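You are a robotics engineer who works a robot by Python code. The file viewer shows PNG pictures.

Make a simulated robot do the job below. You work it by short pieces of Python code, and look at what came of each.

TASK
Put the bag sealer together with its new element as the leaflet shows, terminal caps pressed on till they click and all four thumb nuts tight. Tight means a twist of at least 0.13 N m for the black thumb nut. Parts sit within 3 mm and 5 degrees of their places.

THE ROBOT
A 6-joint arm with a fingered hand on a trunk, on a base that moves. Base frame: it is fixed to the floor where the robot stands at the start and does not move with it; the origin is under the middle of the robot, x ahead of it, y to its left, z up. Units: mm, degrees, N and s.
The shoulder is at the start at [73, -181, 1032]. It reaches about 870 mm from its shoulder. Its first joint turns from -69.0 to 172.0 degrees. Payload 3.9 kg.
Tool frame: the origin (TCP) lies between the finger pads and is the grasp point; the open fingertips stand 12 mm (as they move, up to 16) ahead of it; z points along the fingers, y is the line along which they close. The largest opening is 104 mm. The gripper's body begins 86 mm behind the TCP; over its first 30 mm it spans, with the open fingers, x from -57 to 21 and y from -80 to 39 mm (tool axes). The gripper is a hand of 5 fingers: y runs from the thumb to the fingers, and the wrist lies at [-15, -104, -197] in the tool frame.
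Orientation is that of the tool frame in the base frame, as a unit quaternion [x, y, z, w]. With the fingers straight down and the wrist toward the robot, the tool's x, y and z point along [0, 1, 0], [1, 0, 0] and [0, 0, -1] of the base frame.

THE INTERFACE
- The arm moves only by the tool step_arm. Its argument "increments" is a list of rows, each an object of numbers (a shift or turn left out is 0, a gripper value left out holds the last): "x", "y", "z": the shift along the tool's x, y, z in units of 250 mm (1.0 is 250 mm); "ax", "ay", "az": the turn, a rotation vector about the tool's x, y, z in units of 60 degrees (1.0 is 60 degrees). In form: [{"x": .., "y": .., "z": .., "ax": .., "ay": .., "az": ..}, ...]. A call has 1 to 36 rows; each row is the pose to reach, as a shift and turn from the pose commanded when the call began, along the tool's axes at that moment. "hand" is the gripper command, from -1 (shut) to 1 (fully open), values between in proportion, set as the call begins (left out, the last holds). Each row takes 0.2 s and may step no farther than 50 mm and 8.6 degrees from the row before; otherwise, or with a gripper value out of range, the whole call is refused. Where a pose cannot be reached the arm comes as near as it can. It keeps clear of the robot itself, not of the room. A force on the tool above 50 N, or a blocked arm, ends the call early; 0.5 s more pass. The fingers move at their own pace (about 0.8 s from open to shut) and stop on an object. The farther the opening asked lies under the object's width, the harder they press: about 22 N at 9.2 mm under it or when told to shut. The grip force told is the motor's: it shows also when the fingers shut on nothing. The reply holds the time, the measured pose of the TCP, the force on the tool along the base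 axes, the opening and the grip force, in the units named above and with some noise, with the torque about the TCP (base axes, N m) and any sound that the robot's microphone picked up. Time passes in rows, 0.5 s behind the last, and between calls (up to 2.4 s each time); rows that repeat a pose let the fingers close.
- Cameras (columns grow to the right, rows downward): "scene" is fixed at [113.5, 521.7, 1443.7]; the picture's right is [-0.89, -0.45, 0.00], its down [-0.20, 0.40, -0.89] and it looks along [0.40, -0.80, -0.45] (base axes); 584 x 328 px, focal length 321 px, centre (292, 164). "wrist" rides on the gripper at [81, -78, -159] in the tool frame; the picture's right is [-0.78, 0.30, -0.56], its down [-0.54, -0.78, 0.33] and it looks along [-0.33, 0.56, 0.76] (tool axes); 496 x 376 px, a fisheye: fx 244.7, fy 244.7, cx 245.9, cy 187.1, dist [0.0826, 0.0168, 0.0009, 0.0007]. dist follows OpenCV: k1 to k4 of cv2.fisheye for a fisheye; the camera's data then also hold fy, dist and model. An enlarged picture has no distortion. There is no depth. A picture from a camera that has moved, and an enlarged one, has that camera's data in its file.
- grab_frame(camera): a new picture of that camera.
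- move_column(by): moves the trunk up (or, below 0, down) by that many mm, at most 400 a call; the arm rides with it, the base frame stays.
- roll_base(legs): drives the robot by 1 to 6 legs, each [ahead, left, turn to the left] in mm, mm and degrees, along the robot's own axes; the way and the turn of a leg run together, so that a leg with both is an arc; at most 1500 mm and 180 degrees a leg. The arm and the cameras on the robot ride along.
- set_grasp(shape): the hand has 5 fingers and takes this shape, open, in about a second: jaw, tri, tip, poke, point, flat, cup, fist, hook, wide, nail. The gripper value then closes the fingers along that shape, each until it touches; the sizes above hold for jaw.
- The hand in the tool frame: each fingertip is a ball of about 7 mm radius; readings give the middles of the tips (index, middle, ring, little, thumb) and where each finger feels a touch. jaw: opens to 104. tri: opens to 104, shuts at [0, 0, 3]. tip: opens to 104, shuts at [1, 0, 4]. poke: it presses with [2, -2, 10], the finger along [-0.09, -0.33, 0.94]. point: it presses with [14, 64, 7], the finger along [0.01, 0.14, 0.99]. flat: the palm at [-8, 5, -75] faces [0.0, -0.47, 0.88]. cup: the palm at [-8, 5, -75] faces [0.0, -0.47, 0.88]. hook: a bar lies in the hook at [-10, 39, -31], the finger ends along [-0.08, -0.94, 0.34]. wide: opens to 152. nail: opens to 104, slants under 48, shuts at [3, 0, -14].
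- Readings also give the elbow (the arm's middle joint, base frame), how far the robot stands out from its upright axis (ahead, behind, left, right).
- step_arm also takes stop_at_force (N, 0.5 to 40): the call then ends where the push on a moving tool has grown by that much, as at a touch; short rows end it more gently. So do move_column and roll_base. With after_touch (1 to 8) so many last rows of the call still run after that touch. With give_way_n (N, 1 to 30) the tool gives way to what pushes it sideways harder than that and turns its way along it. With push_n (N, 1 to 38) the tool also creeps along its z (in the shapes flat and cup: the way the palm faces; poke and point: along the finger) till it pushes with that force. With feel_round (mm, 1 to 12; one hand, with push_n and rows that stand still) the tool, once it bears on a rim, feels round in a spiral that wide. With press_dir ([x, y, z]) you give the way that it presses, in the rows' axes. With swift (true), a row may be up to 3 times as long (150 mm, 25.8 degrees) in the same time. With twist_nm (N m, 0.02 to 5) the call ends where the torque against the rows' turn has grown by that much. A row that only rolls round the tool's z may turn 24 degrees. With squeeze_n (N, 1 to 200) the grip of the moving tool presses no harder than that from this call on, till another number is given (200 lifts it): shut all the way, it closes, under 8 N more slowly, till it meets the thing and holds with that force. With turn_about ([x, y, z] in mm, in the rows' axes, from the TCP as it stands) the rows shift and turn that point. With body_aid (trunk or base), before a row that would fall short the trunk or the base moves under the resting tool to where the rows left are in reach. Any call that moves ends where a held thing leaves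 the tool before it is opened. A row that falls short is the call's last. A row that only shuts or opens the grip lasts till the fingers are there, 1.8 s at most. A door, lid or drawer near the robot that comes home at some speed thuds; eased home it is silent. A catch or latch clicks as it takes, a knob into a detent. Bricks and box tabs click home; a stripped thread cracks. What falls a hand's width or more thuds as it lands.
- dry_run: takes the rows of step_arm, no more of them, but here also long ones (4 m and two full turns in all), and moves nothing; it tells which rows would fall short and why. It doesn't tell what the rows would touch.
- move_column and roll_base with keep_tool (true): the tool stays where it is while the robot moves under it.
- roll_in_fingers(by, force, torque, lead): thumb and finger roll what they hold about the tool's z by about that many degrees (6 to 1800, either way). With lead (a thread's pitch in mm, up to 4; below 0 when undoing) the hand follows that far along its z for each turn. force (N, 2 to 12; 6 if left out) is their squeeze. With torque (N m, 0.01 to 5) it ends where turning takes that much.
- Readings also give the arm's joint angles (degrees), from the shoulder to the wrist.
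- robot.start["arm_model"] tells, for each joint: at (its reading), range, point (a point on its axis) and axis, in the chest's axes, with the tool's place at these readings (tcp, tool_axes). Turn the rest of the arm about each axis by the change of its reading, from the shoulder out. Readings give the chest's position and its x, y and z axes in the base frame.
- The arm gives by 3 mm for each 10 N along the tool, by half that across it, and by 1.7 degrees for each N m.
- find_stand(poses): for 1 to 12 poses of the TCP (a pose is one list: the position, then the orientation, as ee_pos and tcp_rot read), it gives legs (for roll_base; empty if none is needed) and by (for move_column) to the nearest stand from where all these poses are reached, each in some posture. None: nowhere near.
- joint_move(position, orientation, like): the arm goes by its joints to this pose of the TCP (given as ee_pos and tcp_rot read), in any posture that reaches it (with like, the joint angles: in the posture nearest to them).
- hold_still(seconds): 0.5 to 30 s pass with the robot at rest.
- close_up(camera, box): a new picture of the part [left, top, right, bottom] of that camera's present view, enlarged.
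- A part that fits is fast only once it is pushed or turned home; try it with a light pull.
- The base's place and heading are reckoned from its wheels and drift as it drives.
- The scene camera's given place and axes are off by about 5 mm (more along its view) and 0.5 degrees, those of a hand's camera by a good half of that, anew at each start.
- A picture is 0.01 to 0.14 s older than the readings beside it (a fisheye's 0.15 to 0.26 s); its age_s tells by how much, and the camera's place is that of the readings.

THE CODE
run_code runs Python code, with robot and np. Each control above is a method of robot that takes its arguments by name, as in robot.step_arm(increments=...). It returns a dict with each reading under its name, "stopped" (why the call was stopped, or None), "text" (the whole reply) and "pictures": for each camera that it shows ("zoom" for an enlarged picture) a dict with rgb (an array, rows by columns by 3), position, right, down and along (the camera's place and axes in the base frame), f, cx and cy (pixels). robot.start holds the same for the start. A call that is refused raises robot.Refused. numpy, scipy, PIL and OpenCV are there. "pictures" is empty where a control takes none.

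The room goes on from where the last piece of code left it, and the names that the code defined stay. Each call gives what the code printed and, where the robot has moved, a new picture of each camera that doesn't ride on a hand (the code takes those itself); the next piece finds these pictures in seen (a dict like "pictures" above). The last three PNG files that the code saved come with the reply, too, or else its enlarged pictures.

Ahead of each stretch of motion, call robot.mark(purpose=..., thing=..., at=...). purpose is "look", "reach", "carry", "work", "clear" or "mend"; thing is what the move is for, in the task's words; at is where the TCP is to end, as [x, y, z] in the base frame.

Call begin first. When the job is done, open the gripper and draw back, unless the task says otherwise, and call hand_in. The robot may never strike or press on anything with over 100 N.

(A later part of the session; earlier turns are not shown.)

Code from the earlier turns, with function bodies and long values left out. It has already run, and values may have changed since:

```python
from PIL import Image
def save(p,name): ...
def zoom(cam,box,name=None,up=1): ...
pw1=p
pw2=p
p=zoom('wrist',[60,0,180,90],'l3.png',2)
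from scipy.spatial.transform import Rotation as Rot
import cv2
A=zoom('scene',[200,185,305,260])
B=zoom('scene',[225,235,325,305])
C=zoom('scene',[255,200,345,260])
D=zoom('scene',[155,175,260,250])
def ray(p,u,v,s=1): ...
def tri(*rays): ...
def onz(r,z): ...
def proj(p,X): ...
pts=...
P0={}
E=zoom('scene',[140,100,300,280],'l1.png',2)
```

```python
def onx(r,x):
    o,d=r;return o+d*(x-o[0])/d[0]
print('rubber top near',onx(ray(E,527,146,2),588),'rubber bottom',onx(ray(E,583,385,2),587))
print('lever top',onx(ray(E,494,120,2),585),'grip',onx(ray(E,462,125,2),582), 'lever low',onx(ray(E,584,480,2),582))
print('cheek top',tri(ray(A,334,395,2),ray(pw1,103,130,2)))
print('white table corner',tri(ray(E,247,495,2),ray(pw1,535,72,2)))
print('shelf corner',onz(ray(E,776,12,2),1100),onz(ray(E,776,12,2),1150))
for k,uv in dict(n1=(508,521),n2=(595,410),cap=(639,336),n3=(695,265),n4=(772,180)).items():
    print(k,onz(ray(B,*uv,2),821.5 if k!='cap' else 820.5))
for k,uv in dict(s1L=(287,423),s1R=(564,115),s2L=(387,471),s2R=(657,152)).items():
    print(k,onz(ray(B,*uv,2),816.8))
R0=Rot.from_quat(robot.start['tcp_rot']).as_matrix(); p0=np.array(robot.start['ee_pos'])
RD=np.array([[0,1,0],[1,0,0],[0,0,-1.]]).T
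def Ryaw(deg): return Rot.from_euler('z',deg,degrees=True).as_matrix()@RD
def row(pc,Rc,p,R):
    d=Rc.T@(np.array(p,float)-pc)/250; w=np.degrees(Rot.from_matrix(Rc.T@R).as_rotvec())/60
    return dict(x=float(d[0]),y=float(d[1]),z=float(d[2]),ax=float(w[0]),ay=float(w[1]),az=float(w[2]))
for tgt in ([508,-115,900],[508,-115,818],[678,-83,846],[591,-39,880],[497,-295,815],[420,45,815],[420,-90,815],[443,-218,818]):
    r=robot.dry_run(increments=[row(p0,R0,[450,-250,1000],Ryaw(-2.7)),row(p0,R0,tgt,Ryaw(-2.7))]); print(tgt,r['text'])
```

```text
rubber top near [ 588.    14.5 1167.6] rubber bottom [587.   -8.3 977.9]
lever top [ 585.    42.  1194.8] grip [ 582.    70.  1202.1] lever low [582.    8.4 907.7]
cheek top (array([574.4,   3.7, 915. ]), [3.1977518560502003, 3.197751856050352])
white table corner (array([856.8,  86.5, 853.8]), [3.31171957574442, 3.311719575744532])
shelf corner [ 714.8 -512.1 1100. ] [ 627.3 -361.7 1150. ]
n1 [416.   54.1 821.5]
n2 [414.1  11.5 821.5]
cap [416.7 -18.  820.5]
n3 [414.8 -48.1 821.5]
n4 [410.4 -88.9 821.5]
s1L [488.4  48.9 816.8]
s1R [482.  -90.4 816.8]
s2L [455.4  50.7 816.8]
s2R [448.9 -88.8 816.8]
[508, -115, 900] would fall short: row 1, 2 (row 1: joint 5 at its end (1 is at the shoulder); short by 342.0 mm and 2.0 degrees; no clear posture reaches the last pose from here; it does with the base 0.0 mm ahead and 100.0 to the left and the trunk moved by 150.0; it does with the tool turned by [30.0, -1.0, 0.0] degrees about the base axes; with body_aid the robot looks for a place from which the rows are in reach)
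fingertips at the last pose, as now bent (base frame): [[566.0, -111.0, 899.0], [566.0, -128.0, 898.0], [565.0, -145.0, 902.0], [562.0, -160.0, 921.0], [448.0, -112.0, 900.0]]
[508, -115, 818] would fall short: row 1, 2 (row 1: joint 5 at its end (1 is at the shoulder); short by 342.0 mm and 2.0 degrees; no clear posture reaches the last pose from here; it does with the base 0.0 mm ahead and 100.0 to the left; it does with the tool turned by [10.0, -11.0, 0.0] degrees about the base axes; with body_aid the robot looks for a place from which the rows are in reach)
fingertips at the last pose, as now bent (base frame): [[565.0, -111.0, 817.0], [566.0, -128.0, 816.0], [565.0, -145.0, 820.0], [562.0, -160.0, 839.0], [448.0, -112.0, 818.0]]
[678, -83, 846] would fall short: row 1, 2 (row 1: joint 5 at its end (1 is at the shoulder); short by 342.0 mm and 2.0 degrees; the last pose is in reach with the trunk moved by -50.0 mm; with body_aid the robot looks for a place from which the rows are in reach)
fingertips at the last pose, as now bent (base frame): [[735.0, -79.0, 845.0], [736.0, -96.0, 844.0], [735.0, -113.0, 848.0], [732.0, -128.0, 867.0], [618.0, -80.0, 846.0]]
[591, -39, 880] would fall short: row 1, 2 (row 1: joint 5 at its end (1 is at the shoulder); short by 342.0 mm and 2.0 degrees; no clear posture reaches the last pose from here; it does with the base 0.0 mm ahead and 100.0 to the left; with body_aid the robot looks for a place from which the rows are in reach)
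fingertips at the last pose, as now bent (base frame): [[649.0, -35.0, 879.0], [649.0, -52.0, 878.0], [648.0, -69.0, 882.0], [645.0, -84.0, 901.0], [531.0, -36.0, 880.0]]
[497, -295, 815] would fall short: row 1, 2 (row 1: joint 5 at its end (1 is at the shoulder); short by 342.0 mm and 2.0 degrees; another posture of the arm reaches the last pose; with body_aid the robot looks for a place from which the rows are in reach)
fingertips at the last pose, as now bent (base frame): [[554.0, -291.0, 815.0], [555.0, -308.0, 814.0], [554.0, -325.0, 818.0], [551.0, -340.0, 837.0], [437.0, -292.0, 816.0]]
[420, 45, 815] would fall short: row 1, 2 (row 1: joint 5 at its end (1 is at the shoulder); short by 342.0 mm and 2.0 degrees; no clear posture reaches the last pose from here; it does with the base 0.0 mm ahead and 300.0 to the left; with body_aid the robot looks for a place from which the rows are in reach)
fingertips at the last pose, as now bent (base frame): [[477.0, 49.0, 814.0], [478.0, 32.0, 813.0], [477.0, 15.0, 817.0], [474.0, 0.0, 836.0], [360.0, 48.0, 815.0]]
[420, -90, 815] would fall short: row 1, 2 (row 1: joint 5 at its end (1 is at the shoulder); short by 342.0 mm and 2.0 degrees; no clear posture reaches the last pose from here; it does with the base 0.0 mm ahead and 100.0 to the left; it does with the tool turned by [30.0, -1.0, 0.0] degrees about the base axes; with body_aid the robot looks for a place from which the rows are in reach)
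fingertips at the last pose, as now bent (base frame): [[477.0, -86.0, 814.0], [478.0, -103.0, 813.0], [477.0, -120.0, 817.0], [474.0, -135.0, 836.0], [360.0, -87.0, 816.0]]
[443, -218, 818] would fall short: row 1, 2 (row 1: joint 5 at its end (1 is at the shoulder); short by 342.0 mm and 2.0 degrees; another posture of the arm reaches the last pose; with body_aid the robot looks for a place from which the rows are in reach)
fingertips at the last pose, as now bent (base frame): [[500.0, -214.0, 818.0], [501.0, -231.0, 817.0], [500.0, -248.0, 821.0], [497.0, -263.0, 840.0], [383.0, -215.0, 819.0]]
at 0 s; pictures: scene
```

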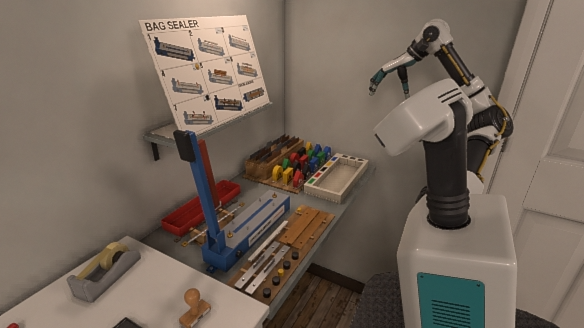

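```python
am=robot.start['arm_model']
q0=np.array(am['at']);JP=np.array(am['point']);JA=np.array(am['axis']);RNG=np.array(am['range'])
T0=np.eye(4);T0[:3,:3]=np.array(am['tool_axes']).T;T0[:3,3]=am['tcp']
IDX=[0,1,3,4,5,6]
def rotm(a,t):
    a=a/np.linalg.norm(a);K=np.array([[0,-a[2],a[1]],[a[2],0,-a[0]],[-a[1],a[0],0]]);return np.eye(3)+np.sin(t)*K+(1-np.cos(t))*K@K
def fk(q,full=False):
    R=np.eye(3);t=np.zeros(3);ps=[];ax=[]
    for i in IDX:
        ps.append(R@JP[i]+t);ax.append(R@JA[i]/np.linalg.norm(JA[i]))
        Ri=rotm(JA[i],np.radians(q[i]-q0[i]));ti=JP[i]-Ri@JP[i]
        t=R@ti+t;R=R@Ri
    p=R@T0[:3,3]+t;Rt=R@T0[:3,:3]
    return (p,Rt,np.array(ps),np.array(ax)) if full else (p,Rt)
def ik(p,R,q,it=60,lim=True):
    q=np.array(q,float).copy()
    for _ in range(it):
        pp,RR,ps,ax=fk(q,True)
        e=np.r_[p-pp,200*Rot.from_matrix(R@RR.T).as_rotvec()]
        if np.linalg.norm(e)<0.05:break
        J=np.vstack([np.cross(ax,pp-ps).T,200*ax.T])
        dq=np.degrees(J.T@np.linalg.solve(J@J.T+25*np.eye(6),e))
        m=np.abs(dq).max()
        if m>20:dq*=20/m
        q[IDX]+=dq
        if lim:q=np.clip(q,RNG[:,0],RNG[:,1])
    return q,np.linalg.norm(e),np.linalg.svd(J,compute_uv=False)[-1] if 'J' in locals() else 0
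CP=np.array(robot.start['chest position']);CR=np.array(robot.start['chest axes']).T
p,R=fk(q0);print(CP+CR@p,CR@R)
def chest(bx=0,by=0,h=0,dz=0,CP=CP,CR=CR):
    Rz=Rot.from_euler('z',h,degrees=True).as_matrix()
    return Rz@(CP+[0,0,dz])+[bx,by,0],Rz@CR
rng=np.random.default_rng(0)
def allik(p,R,ch,n=25):
    cp,cr=ch;out=[]
    for _ in range(n):
        q,e,s=ik(cr.T@(np.array(p,float)-cp),cr.T@R,rng.uniform(RNG[:,0],RNG[:,1]))
        if e<0.5 and not any(np.abs(q-o[0]).max()<2 for o in out):out.append((q,s))
    return out
for st in [(0,0,0,0),(0,150,0,0),(0,300,0,0),(0,300,0,100)]:
    print(st)
    for tgt in ([508,-115,818],[678,-83,846],[497,-295,815],[420,50,815]):
        ch=chest(*st)
        print('  ',tgt,[(q.round(0).tolist(),round(s),(ch[0]+ch[1]@fk(q,True)[2][2]).round(0).tolist()) for q,s in allik(tgt,Ryaw(-2.7),ch,15)])
def quat(R): return Rot.from_matrix(R).as_quat().tolist()
poses=[[*t,*quat(Ryaw(-2.7))] for t in ([508,-115,900],[508,-115,818],[678,-83,846],[591,-39,880],[591,-39,930],[497,-295,815],[420,52,815],[420,52,900],[420,-90,815],[443,-218,818])]
print(robot.find_stand(poses=poses))
```

```text
[ 297.2 -576.3 1170.8] [[-0.  1.  0.]
 [ 1.  0. -0.]
 [-0.  0. -1.]]
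(0, 0, 0, 0)
   [508, -115, 818] []
   [678, -83, 846] [([64.0, -22.0, 0.0, 81.0, -23.0, -95.0, 5.0], 106, [329.0, -60.0, 858.0])]
   [497, -295, 815] [([-12.0, 119.0, 0.0, 134.0, 40.0, -39.0, 90.0], 56, [170.0, -470.0, 1163.0]), ([35.0, 56.0, 0.0, 117.0, -129.0, 91.0, -156.0], 54, [168.0, -454.0, 867.0]), ([34.0, 25.0, 0.0, 132.0, 25.0, -112.0, 20.0], 38, [205.0, -324.0, 762.0])]
   [420, 50, 815] []
(0, 150, 0, 0)
   [508, -115, 818] [([-16.0, 131.0, 0.0, 133.0, 35.0, -34.0, 106.0], 61, [207.0, -280.0, 1206.0]), ([40.0, 45.0, 0.0, 118.0, -137.0, 99.0, -158.0], 62, [200.0, -266.0, 833.0])]
   [678, -83, 846] [([64.0, 0.0, 0.0, 87.0, -2.0, -100.0, 2.0], 105, [345.0, -31.0, 841.0])]
   [497, -295, 815] []
   [420, 50, 815] []
(0, 300, 0, 0)
   [508, -115, 818] [([12.0, 82.0, 0.0, 122.0, 60.0, -62.0, 39.0], 0, [101.0, -209.0, 984.0]), ([23.0, 79.0, 0.0, 99.0, -108.0, 65.0, -167.0], 27, [112.0, -206.0, 972.0])]
   [678, -83, 846] [([66.0, 21.0, 0.0, 79.0, 19.0, -95.0, -2.0], 89, [334.0, -0.0, 864.0]), ([67.0, 35.0, 0.0, 68.0, -148.0, 87.0, 170.0], 89, [306.0, -72.0, 892.0])]
   [497, -295, 815] [([8.0, 89.0, 0.0, 67.0, -72.0, 50.0, 153.0], 4, [102.0, -212.0, 1024.0]), ([12.0, 87.0, 0.0, 67.0, -76.0, 53.0, 154.0], 2, [102.0, -212.0, 1014.0])]
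   [420, 50, 815] [([28.0, 65.0, 0.0, 135.0, -125.0, 90.0, -138.0], 35, [135.0, -181.0, 902.0])]
(0, 300, 0, 100)
   [508, -115, 818] [([15.0, 69.0, 0.0, 97.0, -117.0, 57.0, -170.0], 49, [105.0, -191.0, 1014.0]), ([12.0, 57.0, 0.0, 116.0, 43.0, -69.0, 26.0], 40, [97.0, -158.0, 949.0]), ([-25.0, 117.0, 0.0, 95.0, -92.0, 13.0, -149.0], 18, [190.0, -177.0, 1227.0]), ([-24.0, 103.0, 0.0, 115.0, 35.0, -27.0, 73.0], 37, [143.0, -203.0, 1173.0])]
   [678, -83, 846] [([56.0, 21.0, 0.0, 77.0, 19.0, -83.0, -2.0], 94, [302.0, 3.0, 920.0]), ([57.0, 34.0, 0.0, 65.0, -146.0, 75.0, 168.0], 88, [281.0, -67.0, 951.0])]
   [497, -295, 815] [([-30.0, 101.0, 0.0, 69.0, -24.0, 23.0, 125.0], 25, [137.0, -206.0, 1154.0]), ([9.0, 76.0, 0.0, 88.0, 76.0, -47.0, 1.0], 25, [95.0, -203.0, 1050.0]), ([17.0, 72.0, 0.0, 62.0, -89.0, 51.0, 149.0], 38, [108.0, -196.0, 1031.0]), ([-22.0, 104.0, 0.0, 88.0, 106.0, -18.0, -0.0], 10, [144.0, -202.0, 1179.0])]
   [420, 50, 815] [([11.0, 9.0, 0.0, 141.0, 5.0, -101.0, 9.0], 38, [86.0, 68.0, 803.0]), ([11.0, 58.0, 0.0, 132.0, -140.0, 78.0, -142.0], 46, [92.0, -163.0, 956.0]), ([-35.0, 116.0, 0.0, 141.0, 5.0, -51.0, 115.0], 49, [201.0, -179.0, 1202.0])]
{'stopped': None, 'text': 'legs: [[0.0, 150.0, 0.0], [0.0, 0.0, 30.0]]\nby: 300.0', 'legs': [[0.0, 150.0, 0.0], [0.0, 0.0, 30.0]], 'by': 300.0, 'pictures': {}}
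at 0 s; pictures: scene
```

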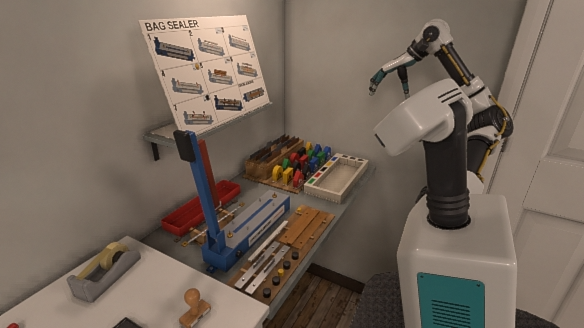

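```python
S=robot.start['pictures']['scene']
print('white table near corner',onz(ray(S,270,307),854),onz(ray(S,262,328),854),'bench front',onz(ray(S,365,185),800),onz(ray(S,275,312),800))
TP=[([508,-115,820],-2.7),([678,-83,846],-7),([678,-83,920],-7),([586,-157,860],-2.7),([591,-39,880],-2.7),([591,-39,940],-2.7),([580,-275,880],-2.7),([497,-295,815],-2.7),([497,-295,930],-2.7),([416,54,815],-2.7),([416,54,900],-2.7),([410,-90,815],-2.7),([443,-218,818],-2.7),([443,-218,920],-2.7),([452,-19,825],-2.7),
 ([614,-88,872],-25),([614,-88,872],20),([556,-225,872],-25),([556,-225,872],20),([563,-85,872],-25),([608,-228,872],20)]
def chest2(bx,by,h,dz,pitch):
    Rz=Rot.from_euler('z',h,degrees=True).as_matrix()
    return Rz@(CP+[0,0,dz])+[bx,by,0],Rz@Rot.from_euler('y',pitch,degrees=True).as_matrix()
def score(ch,verbose=False,TP=TP,qs=np.array([30,20,0,100,10,-70,0.])):
    cp,cr=ch;worst=1e9;q=qs.copy()
    for t,yw in TP:
        q,e,s=ik(cr.T@(np.array(t,float)-cp),cr.T@Ryaw(yw),q,it=30)
        m=min((q-RNG[:,0])[IDX].min(),(RNG[:,1]-q)[IDX].min())
        if verbose:print(t,yw,q.round(0),round(e,1),round(s),'elbow',(cp+cr@fk(q,True)[2][2]).round(0))
        if e>0.5:
            if not verbose:return -e
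            q=qs.copy()
        worst=min(worst,min(m*3,s))
    return worst
import itertools,time
t=time.time();res=[]
for bx,by,h,dz in itertools.product([-120,-60,0,40],[0,75,150,225],[-15,0,15,30,45],[100,200,300]):
    sc=score(chest2(bx,by,h,dz,14*(1-dz/306)))
    res.append((sc,bx,by,h,dz))
res.sort(reverse=True);print(time.time()-t)
for r in res[:20]:print(np.round(r,0),round(score(chest2(*r[1:],14))))
score(chest2(*res[0][1:],14*(1-res[0][4]/306)),True)
```

```text
white table near corner [371.4 113.7 854. ] [360.7 164.4 854. ] bench front [ 345.3 -582.2  800. ] [377.7  83.  800. ]
12.075447797775269
[ 10.   0. 225.   0. 300.] 8
[  8. -60. 225.   0. 200.] 8
[ -1. -60.   0.  30. 100.] -1
[ -1.   0.   0.  30. 100.] -3
[  -1. -120.   75.   45.  300.] -30
[ -2. -60. 150.  15. 200.] -24
[ -2. -60. 150. -15. 200.] -1
[ -4.  40. 225.   0. 100.] -6
[ -4.  40.   0.  30. 200.] -12
[ -4.   0. 225.   0. 100.] -6
[ -4.  40.  75.  45. 300.] -166
[ -4.   0.  75.  15. 200.] -12
[ -5. -60. 150.  15. 100.] -10
[ -5. -60.   0.   0. 300.] -6
[ -6.   0. 225.  30. 300.] -1
[ -7.   0.  75.   0. 200.] -7
[ -7. -60. 225.   0. 300.] -3
[ -7.   0.   0.  30. 300.] -29
[ -8.   0.  75.  15. 100.] -10
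[  -8. -120.   75.  -15.  200.] -10
[508, -115, 820] -2.7 [ -1.  18.   0.  94.  16. -56.   5.] 0.0 92 elbow [  98.  -61. 1026.]
[678, -83, 846] -7 [ 33.   7.   0.  55.   4. -51.   4.] 0.0 86 elbow [ 276.    1. 1081.]
[678, -83, 920] -7 [ 33.   8.   0.  69.   5. -65.   4.] 0.0 103 elbow [ 274.   -4. 1081.]
[586, -157, 860] -2.7 [ 15.  21.   0.  81.  21. -60.  -1.] 0.0 93 elbow [ 181.  -77. 1051.]
[591, -39, 880] -2.7 [ 15.   5.   0.  90.   3. -67.   3.] 0.0 100 elbow [ 185.   15. 1029.]
[591, -39, 940] -2.7 [ 17.   5.   0.  98.   4. -78.   3.] 0.0 98 elbow [ 199.   11. 1035.]
[580, -275, 880] -2.7 [ 20.  35.   0.  69.  39. -56. -11.] 0.0 73 elbow [ 193. -147. 1096.]
[497, -295, 815] -2.7 [  4.  40.   0.  73.  48. -44. -12.] 0.0 61 elbow [ 118. -170. 1091.]
[497, -295, 930] -2.7 [ -5.  56.   0.  93.  52. -50.   7.] 0.0 60 elbow [  86. -232. 1157.]
[416, 54, 815] -2.7 [-16. -14.   0. 110. -12. -57.  -3.] 0.0 87 elbow [  13.  125. 1024.]
[416, 54, 900] -2.7 [-13. -20.   0. 124. -14. -72.  -9.] 0.0 76 elbow [  30.  154. 1030.]
[410, -90, 815] -2.7 [-19.  19.   0. 110.  11. -53.  11.] 0.0 88 elbow [  -4.  -63. 1036.]
[443, -218, 818] -2.7 [-14.  39.   0.  96.  33. -43.   9.] 0.0 71 elbow [  38. -166. 1085.]
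[443, -218, 920] -2.7 [-25.  62.   0. 112.  36. -43.  33.] 0.0 40 elbow [  32. -248. 1187.]
[452, -19, 825] -2.7 [-10.   2.   0. 108.  -0. -60.   4.] 0.0 92 elbow [  42.   31. 1010.]
[614, -88, 872] -25 [ 20.   5.   0.  78. -10. -64.  26.] 0.0 98 elbow [ 212.   11. 1041.]
[614, -88, 872] 20 [ 22.  17.   0.  78.  31. -67. -25.] 0.0 95 elbow [ 220.  -52. 1058.]
[556, -225, 872] -25 [ 11.  27.   0.  83.  11. -60.  25.] 0.0 96 elbow [ 156. -106. 1056.]
[556, -225, 872] 20 [ 16.  37.   0.  76.  54. -62. -33.] 0.0 74 elbow [ 172. -155. 1093.]
[563, -85, 872] -25 [ 11.   6.   0.  91. -10. -68.  27.] 0.0 99 elbow [ 162.    8. 1023.]
[608, -228, 872] 20 [ 30.  31.   0.  58.  50. -62. -41.] 0.0 59 elbow [ 241. -127. 1111.]
at 0 s; pictures: none, as the robot has not moved
```

```python
TP=[([508,-115,820],-2.7),([678,-83,846],-7),([678,-83,920],-7),([586,-157,860],-2.7),([591,-39,880],-2.7),([591,-39,940],-2.7),([580,-275,880],-2.7),([497,-295,815],-2.7),([497,-295,910],-2.7),([443,-218,818],-2.7),([443,-218,900],-2.7),([410,-90,815],-2.7),([452,-19,825],-2.7),([452,-19,900],-2.7),([416,54,815],10),([430,30,900],10),
 ([614,-88,872],-25),([614,-88,872],20),([556,-225,872],-25),([556,-225,872],20),([563,-85,872],-25),([608,-228,872],20)]
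res=[]
for bx,by,h,dz in itertools.product([-50,0],[100,150,200,250],[-10,0,10,20,30],[150,200,250,300]):
    sc=[score(chest2(bx,by,h,dz,pt),TP=TP,qs=np.array([0,20,0,95,15,-60,0.])) for pt in (14*(1-dz/306),14)]
    res.append((min(sc),bx,by,h,dz,*sc))
res.sort(reverse=True)
for r in res[:25]:print(np.round(r,0))
```

```text
[ 43.   0. 250.   0. 300.  48.  43.]
[ 34. -50. 150.  10. 300.  34.  34.]
[ 29. -50. 200.   0. 300.  30.  29.]
[ 23. -50. 250.   0. 250.  23.  27.]
[ 23.   0. 200.   0. 300.  24.  23.]
[ 22. -50. 200.   0. 250.  23.  22.]
[ 20.   0. 250. -10. 300.  20.  22.]
[ 17. -50. 250.   0. 200.  23.  17.]
[ 15. -50. 200.   0. 200.  15.  15.]
[ 13.   0. 250. -10. 250.  14.  13.]
[  5. -50. 100.  10. 300.   6.   5.]
[  3.   0. 250. -10. 200.   4.   3.]
[  2. -50. 250. -10. 150.   2.   2.]
[  0. -50. 150.   0. 300.   2.   0.]
[ -1. -50. 250. -10. 200.  -1.   0.]
[ -1.   0. 200.   0. 250.  14.  -1.]
[ -1. -50. 200. -10. 150.  -1.  -1.]
[ -2. -50. 200.  10. 300.  19.  -2.]
[ -3.   0. 200. -10. 150.  -3.  -3.]
[ -5.   0. 150. -10. 150.  -5.  -5.]
[ -7. -50. 200.   0. 150.  -4.  -7.]
[ -7.   0. 150. -10. 200.  -7.  -7.]
[ -9. -50. 250.  10. 300.  -2.  -9.]
[ -9. -50. 100.   0. 250.  -6.  -9.]
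[-10. -50. 250. -10. 250. -10.  -7.]
at 0 s; pictures: none, as the robot has not moved
```

```python
robot.mark(purpose='reach',thing='insulating bar',at=[500,-120,930])
r=robot.move_column(by=290);print(r['text'])
CP1=np.array(r['chest position']);CR1=np.array(r['chest axes']).T
res=[]
for bx,by,h in itertools.product([-60,-30,0,20],[150,200,230,260,290],[-10,-5,0,5,10,15]):
    sc=score(chest(bx,by,h,0,CP1,CR1),TP=TP,qs=np.array([0,20,0,95,15,-60,0.]))
    res.append((sc,bx,by,h))
res.sort(reverse=True)
for x in res[:12]:print(np.round(x,0))
score(chest(*res[0][1:],0,CP1,CR1),True,TP=TP,qs=np.array([0,20,0,95,15,-60,0.]))
w=robot.grab_frame(camera='wrist')['pictures']['wrist'];save(w,'w.png')
```

```text
time_s: 4.4
ee_pos: [297.5, -582.0, 1457.6]
tcp_rot: [0.706, 0.708, -0.001, 0.002]
wrist_force: [0.8, 0.5, -0.4]
torque: [-0.02, -0.01, 0.03]
width: 103.5
gripper_force: 0.0
shape: jaw
fingertips: [[5.3, 58.2, 3.5], [-11.8, 58.8, 3.5], [-27.9, 58.9, -0.3], [-42.8, 57.2, -19.8], [-0.1, -58.3, 2.2]]
joint angles: [31.1, 117.6, 0.0, 84.2, 117.8, -86.7, -5.4]
elbow: [-44.6, -474.9, 1481.5]
trunk travel left (down, up): [-441.0, 16.0]
robot x, y, heading: [-0.4, 1.3, 0.2]
stands out: [373.0, 284.0, 284.0, 644.0]
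chest position: [-31.0, -6.5, 1337.2]
chest axes: [[1.0, 0.0, -0.0007], [0.0, 1.0, 0.0044], [0.0007, -0.0044, 1.0]]
[ 43.  20. 200.   5.]
[ 41. -30. 150.  15.]
[ 38.  20. 230.   5.]
[ 37.   0. 200.   5.]
[ 36.   0. 200.  10.]
[ 30.   0. 150.  10.]
[ 29.  20. 200.   0.]
[ 26.  20. 150.  10.]
[ 24.   0. 230.  10.]
[ 17.   0. 150.   5.]
[ 15. -30. 150.  10.]
[ 15.  20. 230.   0.]
[508, -115, 820] -2.7 [  2.  18.   0.  91.  13. -56.   9.] 0.0 92 elbow [  94.  -82. 1025.]
[678, -83, 846] -7 [ 39.   9.   0.  44.   2. -47.   8.] 0.0 67 elbow [ 276.  -13. 1102.]
[678, -83, 920] -7 [ 37.  10.   0.  61.   3. -62.   8.] 0.0 92 elbow [ 269.  -20. 1097.]
[586, -157, 860] -2.7 [ 18.  22.   0.  76.  19. -58.   3.] 0.0 92 elbow [ 177.  -94. 1055.]
[591, -39, 880] -2.7 [ 19.   6.   0.  84.   2. -66.   7.] 0.0 101 elbow [ 181.   -7. 1036.]
[591, -39, 940] -2.7 [ 21.   7.   0.  92.   2. -76.   7.] 0.0 102 elbow [ 192.  -10. 1042.]
[580, -275, 880] -2.7 [ 21.  36.   0.  66.  37. -55.  -7.] 0.0 71 elbow [ 186. -163. 1098.]
[497, -295, 815] -2.7 [  4.  40.   0.  72.  44. -44.  -5.] 0.0 62 elbow [ 108. -191. 1088.]
[497, -295, 910] -2.7 [ -3.  53.   0.  90.  47. -50.  10.] 0.0 64 elbow [  84. -244. 1138.]
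[443, -218, 818] -2.7 [-13.  38.   0.  94.  29. -44.  15.] 0.0 74 elbow [  33. -189. 1078.]
[443, -218, 900] -2.7 [-20.  54.   0. 108.  32. -48.  30.] 0.0 57 elbow [  28. -251. 1143.]
[410, -90, 815] -2.7 [-16.  17.   0. 108.   7. -55.  16.] 0.0 90 elbow [  -6.  -85. 1026.]
[452, -19, 825] -2.7 [ -6.   2.   0. 104.  -3. -61.   9.] 0.0 93 elbow [  39.    4. 1006.]
[452, -19, 900] -2.7 [ -4.   3.   0. 116.  -2. -75.   9.] 0.0 84 elbow [  52.    2. 1006.]
[416, 54, 815] 10 [-11.  -9.   0. 108.  -3. -60.  -9.] 0.0 91 elbow [   9.   66. 1011.]
[430, 30, 900] 10 [ -6.  -4.   0. 120.  -0. -77.  -7.] 0.0 80 elbow [  36.   43. 1007.]
[614, -88, 872] -25 [ 24.   7.   0.  71. -12. -63.  31.] 0.0 98 elbow [ 208.   -9. 1050.]
[614, -88, 872] 20 [ 26.  18.   0.  72.  29. -64. -23.] 0.0 90 elbow [ 215.  -67. 1067.]
[556, -225, 872] -25 [ 13.  27.   0.  80.   9. -61.  29.] 0.0 97 elbow [ 152. -124. 1058.]
[556, -225, 872] 20 [ 17.  37.   0.  73.  52. -60. -29.] 0.0 72 elbow [ 166. -172. 1094.]
[563, -85, 872] -25 [ 14.   7.   0.  85. -11. -68.  31.] 0.0 100 elbow [ 158.  -15. 1028.]
[608, -228, 872] 20 [ 33.  32.   0.  53.  49. -60. -39.] 0.0 53 elbow [ 236. -139. 1118.]
at 4 s; pictures: scene, w.png
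```

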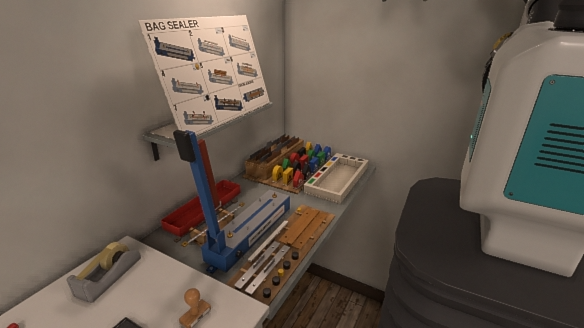

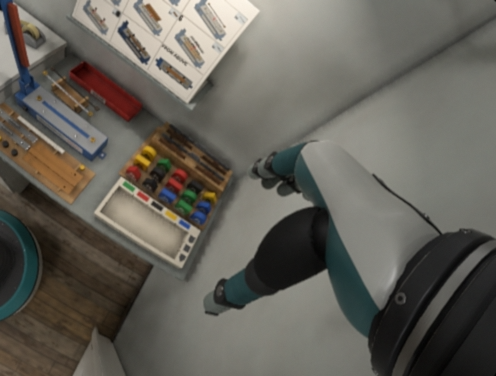

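```python
zoom('wrist',[140,35,215,105],'l1.png',2)
zoom('wrist',[105,0,190,70],'l2.png',2)
zoom('scene',[235,78,275,108],'l3.png',2)
H1=zoom('wrist',[0,60,130,210])
```

```text
at 4 s; pictures: l1.png, l2.png, l3.png
```

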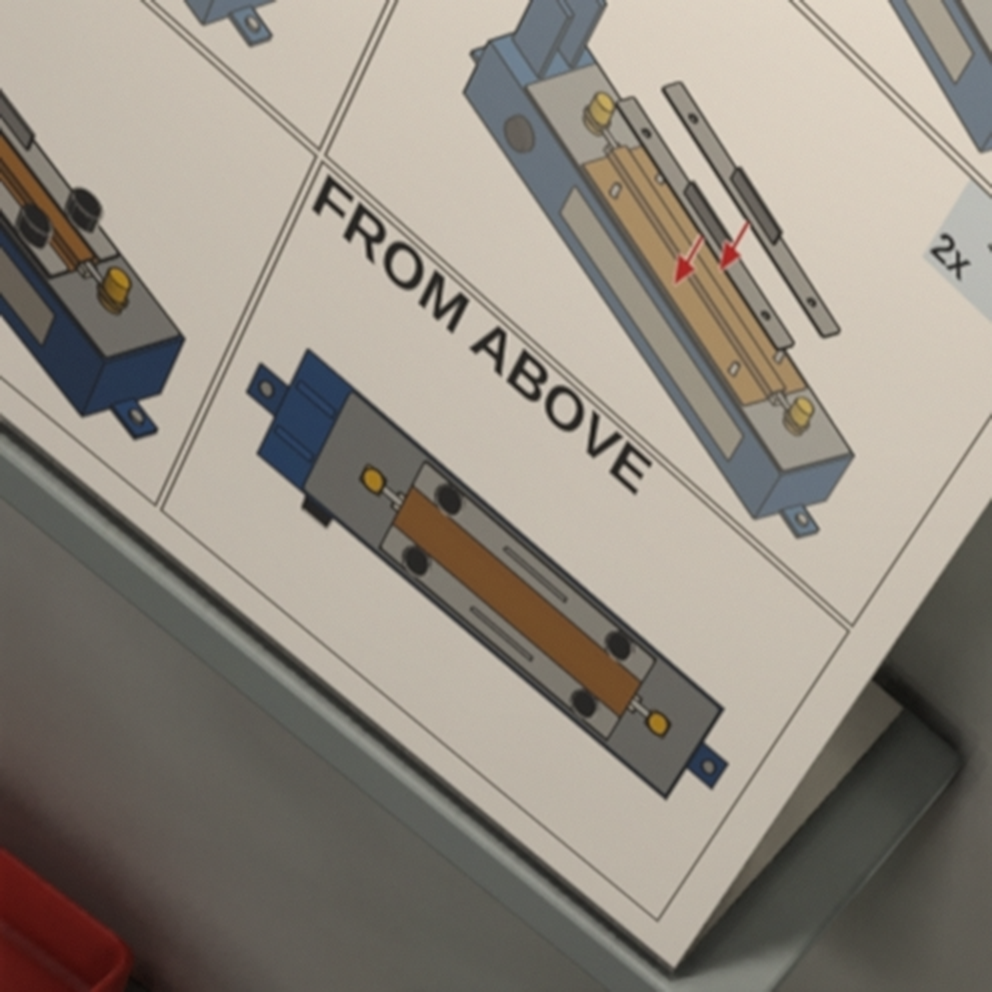

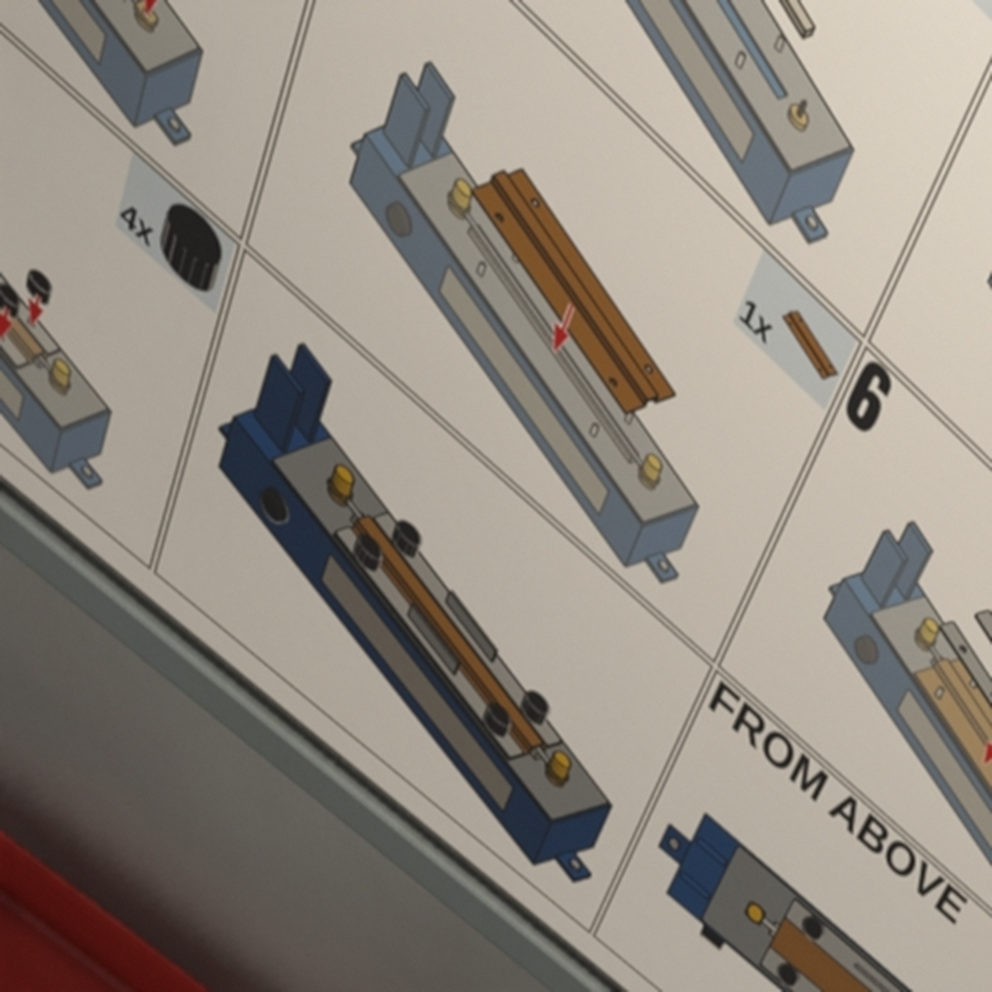

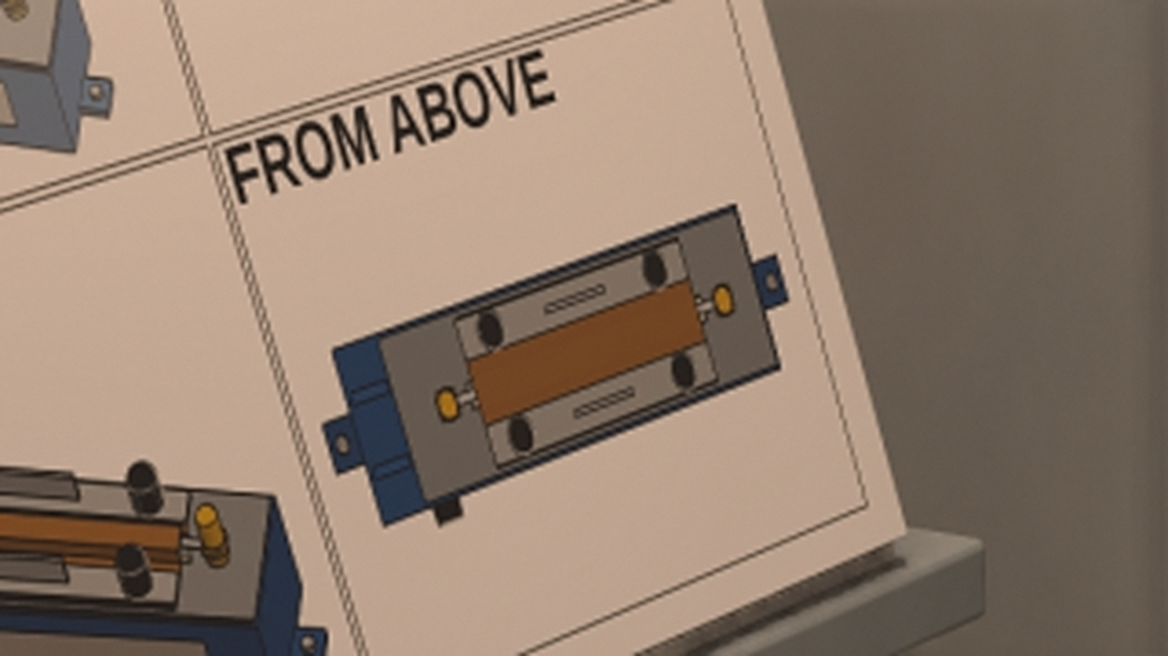

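```python
r=robot.roll_base(legs=[[28,212,4]]);print(r['text'])
CP1=np.array(r['chest position']);CR1=np.array(r['chest axes']).T
score((CP1,CR1),True,TP=TP,qs=np.array([0,20,0,95,15,-60,0.]))
pc=np.array(r['ee_pos']);Rc=Rot.from_quat(r['tcp_rot']).as_matrix()
d=robot.dry_run(increments=[row(pc,Rc,[490,-130,960],Ryaw(-2.7))]);print(d['text'])
w=robot.grab_frame(camera='wrist')['pictures']['wrist'];save(w,'w.png')
```

```text
time_s: 6.7
ee_pos: [352.3, -351.1, 1458.9]
tcp_rot: [0.685, 0.729, 0.0, 0.002]
wrist_force: [-0.3, -0.9, -0.2]
torque: [0.0, 0.03, 0.01]
width: 103.5
gripper_force: 0.1
shape: jaw
fingertips: [[5.3, 58.2, 3.5], [-11.8, 58.8, 3.5], [-27.9, 58.9, -0.3], [-42.8, 57.2, -19.8], [-0.1, -58.3, 2.2]]
joint angles: [31.0, 117.7, 0.0, 84.0, 117.9, -86.7, -5.6]
elbow: [6.4, -269.4, 1485.5]
trunk travel left (down, up): [-439.0, 18.0]
robot x, y, heading: [19.5, 208.9, 3.4]
stands out: [373.0, 298.0, 284.0, 643.0]
chest position: [-9.3, 204.6, 1336.0]
chest axes: [[0.9982, 0.0601, -0.0007], [-0.0601, 0.9982, 0.0032], [0.0009, -0.0031, 1.0]]
[508, -115, 820] -2.7 [  4.  18.   0.  89.  14. -56.   7.] 0.0 92 elbow [  96.  -71. 1026.]
[678, -83, 846] -7 [ 41.   8.   0.  41.   3. -45.   5.] 0.0 59 elbow [ 280.   -4. 1109.]
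[678, -83, 920] -7 [ 39.  10.   0.  59.   4. -61.   6.] 0.0 88 elbow [ 271.  -11. 1102.]
[586, -157, 860] -2.7 [ 20.  21.   0.  74.  20. -58.   0.] 0.0 91 elbow [ 180.  -83. 1058.]
[591, -39, 880] -2.7 [ 20.   6.   0.  82.   3. -65.   6.] 0.0 101 elbow [ 182.    2. 1038.]
[591, -39, 940] -2.7 [ 22.   7.   0.  91.   3. -76.   6.] 0.0 103 elbow [ 193.   -2. 1044.]
[580, -275, 880] -2.7 [ 25.  34.   0.  62.  38. -55. -11.] 0.0 68 elbow [ 193. -148. 1102.]
[497, -295, 815] -2.7 [  7.  39.   0.  69.  46. -45. -10.] 0.0 61 elbow [ 115. -176. 1087.]
[497, -295, 910] -2.7 [  1.  51.   0.  87.  48. -52.   4.] 0.0 67 elbow [  88. -225. 1129.]
[443, -218, 818] -2.7 [-10.  38.   0.  93.  31. -45.  11.] 0.0 74 elbow [  35. -174. 1075.]
[443, -218, 900] -2.7 [-17.  52.   0. 106.  35. -49.  25.] 0.0 62 elbow [  26. -233. 1134.]
[410, -90, 815] -2.7 [-15.  18.   0. 107.   9. -55.  14.] 0.0 90 elbow [  -5.  -76. 1026.]
[452, -19, 825] -2.7 [ -5.   3.   0. 103.  -2. -61.   8.] 0.0 93 elbow [  40.   12. 1005.]
[452, -19, 900] -2.7 [ -3.   4.   0. 115.  -1. -75.   8.] 0.0 84 elbow [  52.    8. 1006.]
[416, 54, 815] 10 [-10.  -8.   0. 108.  -1. -61. -10.] 0.0 92 elbow [  10.   73. 1009.]
[430, 30, 900] 10 [ -5.  -3.   0. 120.   2. -78.  -8.] 0.0 79 elbow [  37.   48. 1005.]
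[614, -88, 872] -25 [ 25.   7.   0.  70. -11. -62.  30.] 0.0 97 elbow [ 209.   -0. 1053.]
[614, -88, 872] 20 [ 27.  17.   0.  70.  30. -64. -25.] 0.0 88 elbow [ 218.  -57. 1070.]
[556, -225, 872] -25 [ 15.  26.   0.  77.  10. -60.  27.] 0.0 96 elbow [ 155. -111. 1059.]
[556, -225, 872] 20 [ 20.  36.   0.  70.  53. -61. -33.] 0.0 70 elbow [ 172. -156. 1096.]
[563, -85, 872] -25 [ 15.   7.   0.  84. -10. -67.  30.] 0.0 100 elbow [ 159.   -6. 1029.]
[608, -228, 872] 20 [ 37.  30.   0.  48.  48. -60. -43.] 0.0 46 elbow [ 245. -126. 1128.]
would fall short: row 1 (row 1: the arm can't take that pose from this posture; short by 513.0 mm and 5.0 degrees; another posture of the arm reaches the last pose; with body_aid the robot looks for a place from which the rows are in reach)
fingertips at the last pose, as now bent (base frame): [[548.0, -127.0, 958.0], [548.0, -144.0, 957.0], [547.0, -161.0, 961.0], [544.0, -175.0, 980.0], [431.0, -127.0, 959.0]]
at 7 s; pictures: scene, w.png
```

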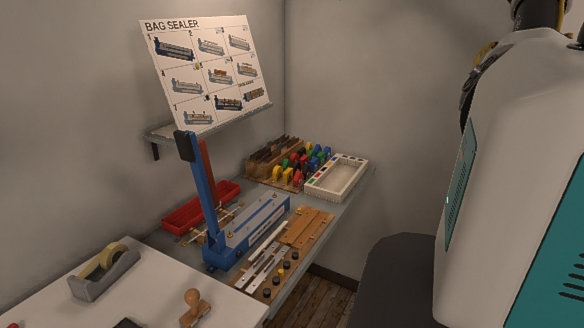

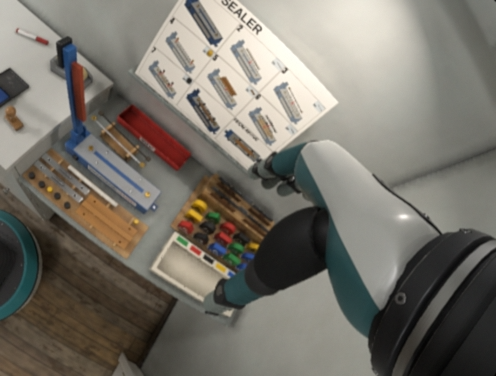

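```python
V0=zoom('wrist',[15,95,175,255],'l1.png',2)
qa=np.array(r['joint angles'])
tp=np.array([490,-150,1010.])
qb,e,s=ik(CR1.T@(tp-CP1),CR1.T@Ryaw(-2.7),[0,20,0,95,15,-60,0.]);print(qb,e,s)
for t in np.linspace(0,1,9):
    p,R,ps,ax=fk(qa+(qb-qa)*t,True);print(CP1+CR1@p,np.round((CR1@R)[:,2],2),CP1+CR1@ps[2],CP1+CR1@ps[4])
```

```text
[  2.   44.2   0.  117.2  32.6 -77.4  24.9] 0.0006288042253015835 52.68308704516892
[ 350.1 -346.7 1462.5] [ 0. -0. -1.] [   3.7 -265.1 1484.6] [ 246.3 -366.5 1659.7]
[ 389.8 -353.1 1389.7] [-0.1 -0.  -1. ] [  36.8 -284.  1444.4] [ 302.1 -367.6 1595. ]
[ 423.4 -348.2 1317.3] [-0.1 -0.1 -1. ] [  65.  -295.2 1398.5] [ 347.3 -357.5 1527.5]
[ 450.6 -332.5 1247.5] [-0.2 -0.1 -1. ] [  87.3 -298.3 1348.4] [ 380.9 -337.6 1460. ]
[ 471.2 -307.1 1182.6] [-0.2 -0.1 -1. ] [ 102.7 -293.3 1295.9] [ 402.6 -309.8 1395.5]
[ 485.1 -273.6 1124.6] [-0.1 -0.1 -1. ] [ 110.8 -280.3 1243. ] [ 412.7 -276.  1336.3]
[ 492.6 -234.3 1075.7] [-0.1 -0.1 -1. ] [ 111.4 -259.7 1191.7] [ 412.2 -238.3 1284.4]
[ 494.  -192.  1037.2] [-0.1 -0.  -1. ] [ 104.9 -232.  1143.8] [ 402.4 -199.1 1241.1]
[ 490. -150. 1010.] [ 0. -0. -1.] [  92.  -197.8 1101.1] [ 384.9 -160.1 1207.2]
at 7 s; pictures: l1.png
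```

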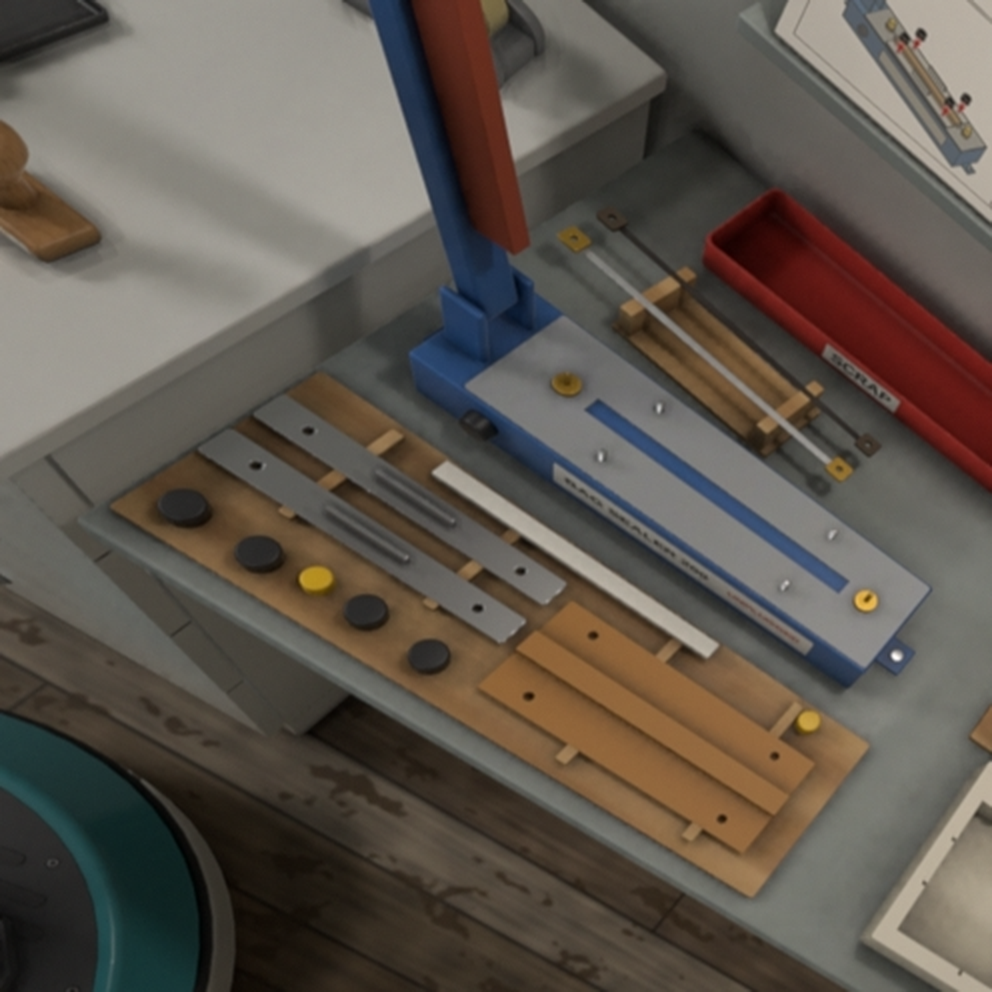

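```python
V0['tcp']=(pc.copy(),Rc.copy())
tp=np.array([497,-135,975.])
qb,e,s=ik(CR1.T@(tp-CP1),CR1.T@Ryaw(-2.7),[0,20,0,95,15,-60,0.]);print(qb,e,s)
robot.mark(purpose='reach',thing='insulating bar',at=[508,-115,822])
r=robot.joint_move(position=tp.tolist(),orientation=quat(Ryaw(-2.7)),like=qb.tolist());print(r['text'])
class St: pass
st=St();st.p=tp.copy();st.R=Ryaw(-2.7);st.r=r
w=robot.grab_frame(camera='wrist')['pictures']['wrist'];Image.fromarray(w['rgb']).resize((992,752),Image.LANCZOS).save('w.png')
print({k:v for k,v in w.items() if k!='rgb'})
```

```text
[  3.4  34.7   0.  113.2  25.7 -77.2  19.1] 0.022682487200498733 66.3914476425089
time_s: 11.1
ee_pos: [497.4, -135.0, 975.7]
tcp_rot: [0.724, 0.69, 0.001, 0.002]
wrist_force: [1.0, -0.3, 0.3]
torque: [0.0, 0.01, -0.01]
width: 103.7
gripper_force: 0.0
shape: jaw
fingertips: [[5.3, 58.2, 3.5], [-11.8, 58.8, 3.5], [-27.9, 58.9, -0.3], [-42.8, 57.2, -19.8], [-0.1, -58.3, 2.2]]
joint angles: [3.1, 34.5, 0.0, 114.3, 25.0, -77.7, 19.5]
elbow: [95.9, -155.6, 1066.2]
trunk travel left (down, up): [-439.0, 18.0]
robot x, y, heading: [19.5, 208.7, 3.4]
stands out: [530.0, 298.0, 284.0, 445.0]
chest position: [-9.3, 204.8, 1335.5]
chest axes: [[0.9982, 0.0601, -0.0016], [-0.06, 0.9982, 0.0032], [0.0018, -0.0031, 1.0]]
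{'position': array([ 423.,  -50., 1134.]), 'right': array([ 0.3, -0.8,  0.6]), 'down': array([-0.8, -0.5, -0.3]), 'along': array([ 0.5, -0.4, -0.8]), 'f': 244.7, 'cx': 245.9, 'cy': 187.1, 'fy': 244.7, 'dist': array([0.1, 0. , 0. , 0. ]), 'model': 'fisheye', 'age_s': 0.183}
at 11 s; pictures: scene, w.png
```

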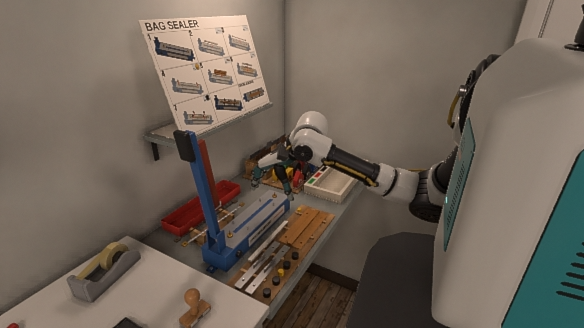

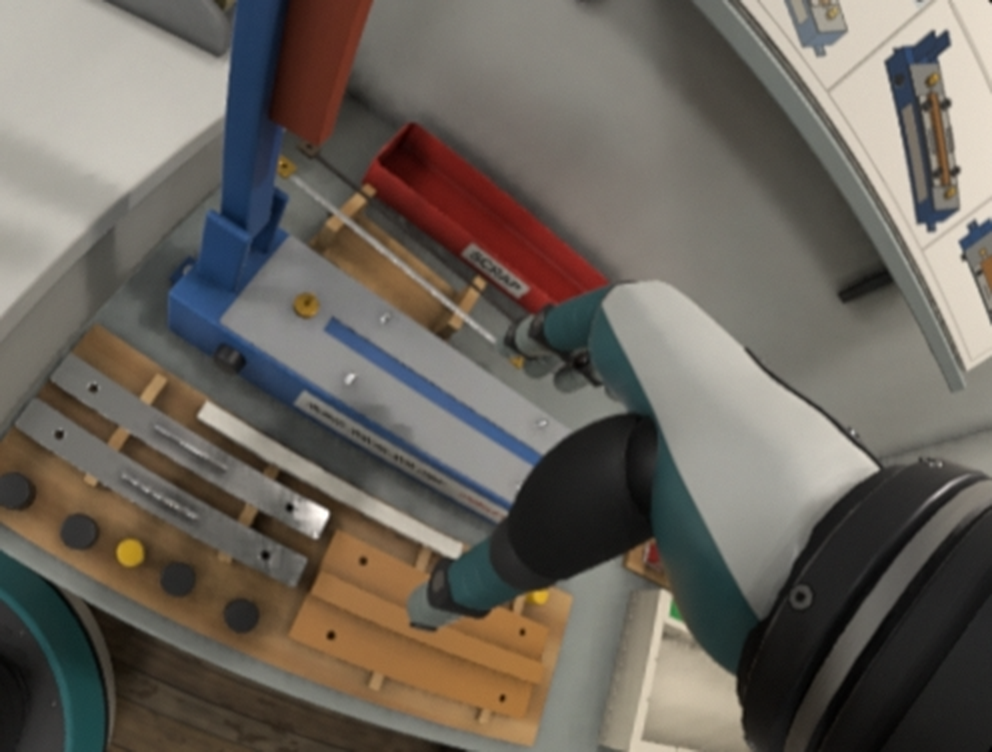

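```python
import pickle,os,glob
from PIL import ImageDraw
def fish(w,X):
    d=np.array(X,float)-w['position'];x,y,z=d@w['right'],d@w['down'],d@w['along']
    rr=np.hypot(x,y);th=np.arctan2(rr,z);k=w['dist'];td=th*(1+k[0]*th**2+k[1]*th**4+k[2]*th**6+k[3]*th**8)
    return np.array([w['cx']+w['f']*td*x/rr,w['cy']+w['f']*td*y/rr])
def tiles(cam,box,size,step):
    out=[];W,Hh=(496,376) if cam=='wrist' else (584,328)
    sx,sy=size;xs=np.linspace(box[0],box[2]-sx,max(1,int(np.ceil((box[2]-box[0]-sx)/step[0]))+1));ys=np.linspace(box[1],box[3]-sy,max(1,int(np.ceil((box[3]-box[1]-sy)/step[1]))+1))
    for x in xs:
        for y in ys:
            out.append(zoom(cam,[int(x),int(y),int(x)+sx,int(y)+sy]))
    return out
def view(box=(0,60,360,376),sbox=(165,178,340,305)):
    v={'tcp':(np.array(st.r['ee_pos']),Rot.from_quat(st.r['tcp_rot']).as_matrix()),'cmd':(st.p.copy(),st.R.copy()),'r':st.r}
    v['w']=robot.grab_frame(camera='wrist')['pictures']['wrist']
    v['wt']=tiles('wrist',box,(70,70),(60,60)) if box else []
    v['st']=tiles('scene',sbox,(96,54),(85,45)) if sbox else []
    return v
t=time.time();V1=view();print(time.time()-t,len(V1['wt']),len(V1['st']),[round(p['f']) for p in V1['wt']],V1['st'][0]['f'])
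def camof(p): return np.array(p['position'],float),np.array([p['right'],p['down'],p['along']],float).T
def sample(tl,X,cam=None):
    o,R=cam if cam is not None else camof(tl[0])
    d=(X-o)@R;xn=d[...,0]/d[...,2];yn=d[...,1]/d[...,2]
    out=np.zeros(X.shape[:-1]+(3,),np.uint8);best=np.full(X.shape[:-1],0.)
    for p in tl:
        u=(p['cx']+p['f']*xn).astype(np.float32);v=(p['cy']+p['f']*yn).astype(np.float32);h,w=p['rgb'].shape[:2]
        m=np.minimum(np.minimum(u,w-1-u),np.minimum(v,h-1-v));m[d[...,2]<=0]=-1;sel=m>best
        if sel.any():
            im=cv2.remap(np.ascontiguousarray(p['rgb']),u,v,cv2.INTER_CUBIC);out[sel]=im[sel];best[sel]=m[sel]
    return out
def ortho(tl,c,size,res,cam=None,yaw=0):
    # picture: up = +x, left = +y ; size=(along y, along x)
    nw,nh=int(round(size[0]/res)),int(round(size[1]/res))
    jj,ii=np.meshgrid(np.arange(nw)-(nw-1)/2,np.arange(nh)-(nh-1)/2)
    Rz=Rot.from_euler('z',yaw,degrees=True).as_matrix()
    X=np.array(c,float)+(-ii[...,None]*res)*Rz[:,0]+(-jj[...,None]*res)*Rz[:,1]
    return sample(tl,X,cam)
Image.fromarray(ortho(V1['wt'],[560,-130,817],(460,380),0.36)).save('o1.png')
Image.fromarray(ortho(V1['st'],[560,-130,817],(460,380),0.36)).save('o2.png')
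```

```text
43.554519176483154 36 6 [803, 899, 955, 878, 778, 661, 1094, 1200, 1258, 1176, 1067, 930, 1368, 1466, 1519, 1446, 1323, 1083, 1488, 1644, 1682, 1613, 1439, 1206, 1514, 1660, 1702, 1631, 1466, 1235, 1408, 1528, 1575, 1508, 1359, 1120] 1948.1
at 11 s; pictures: o1.png, o2.png
```

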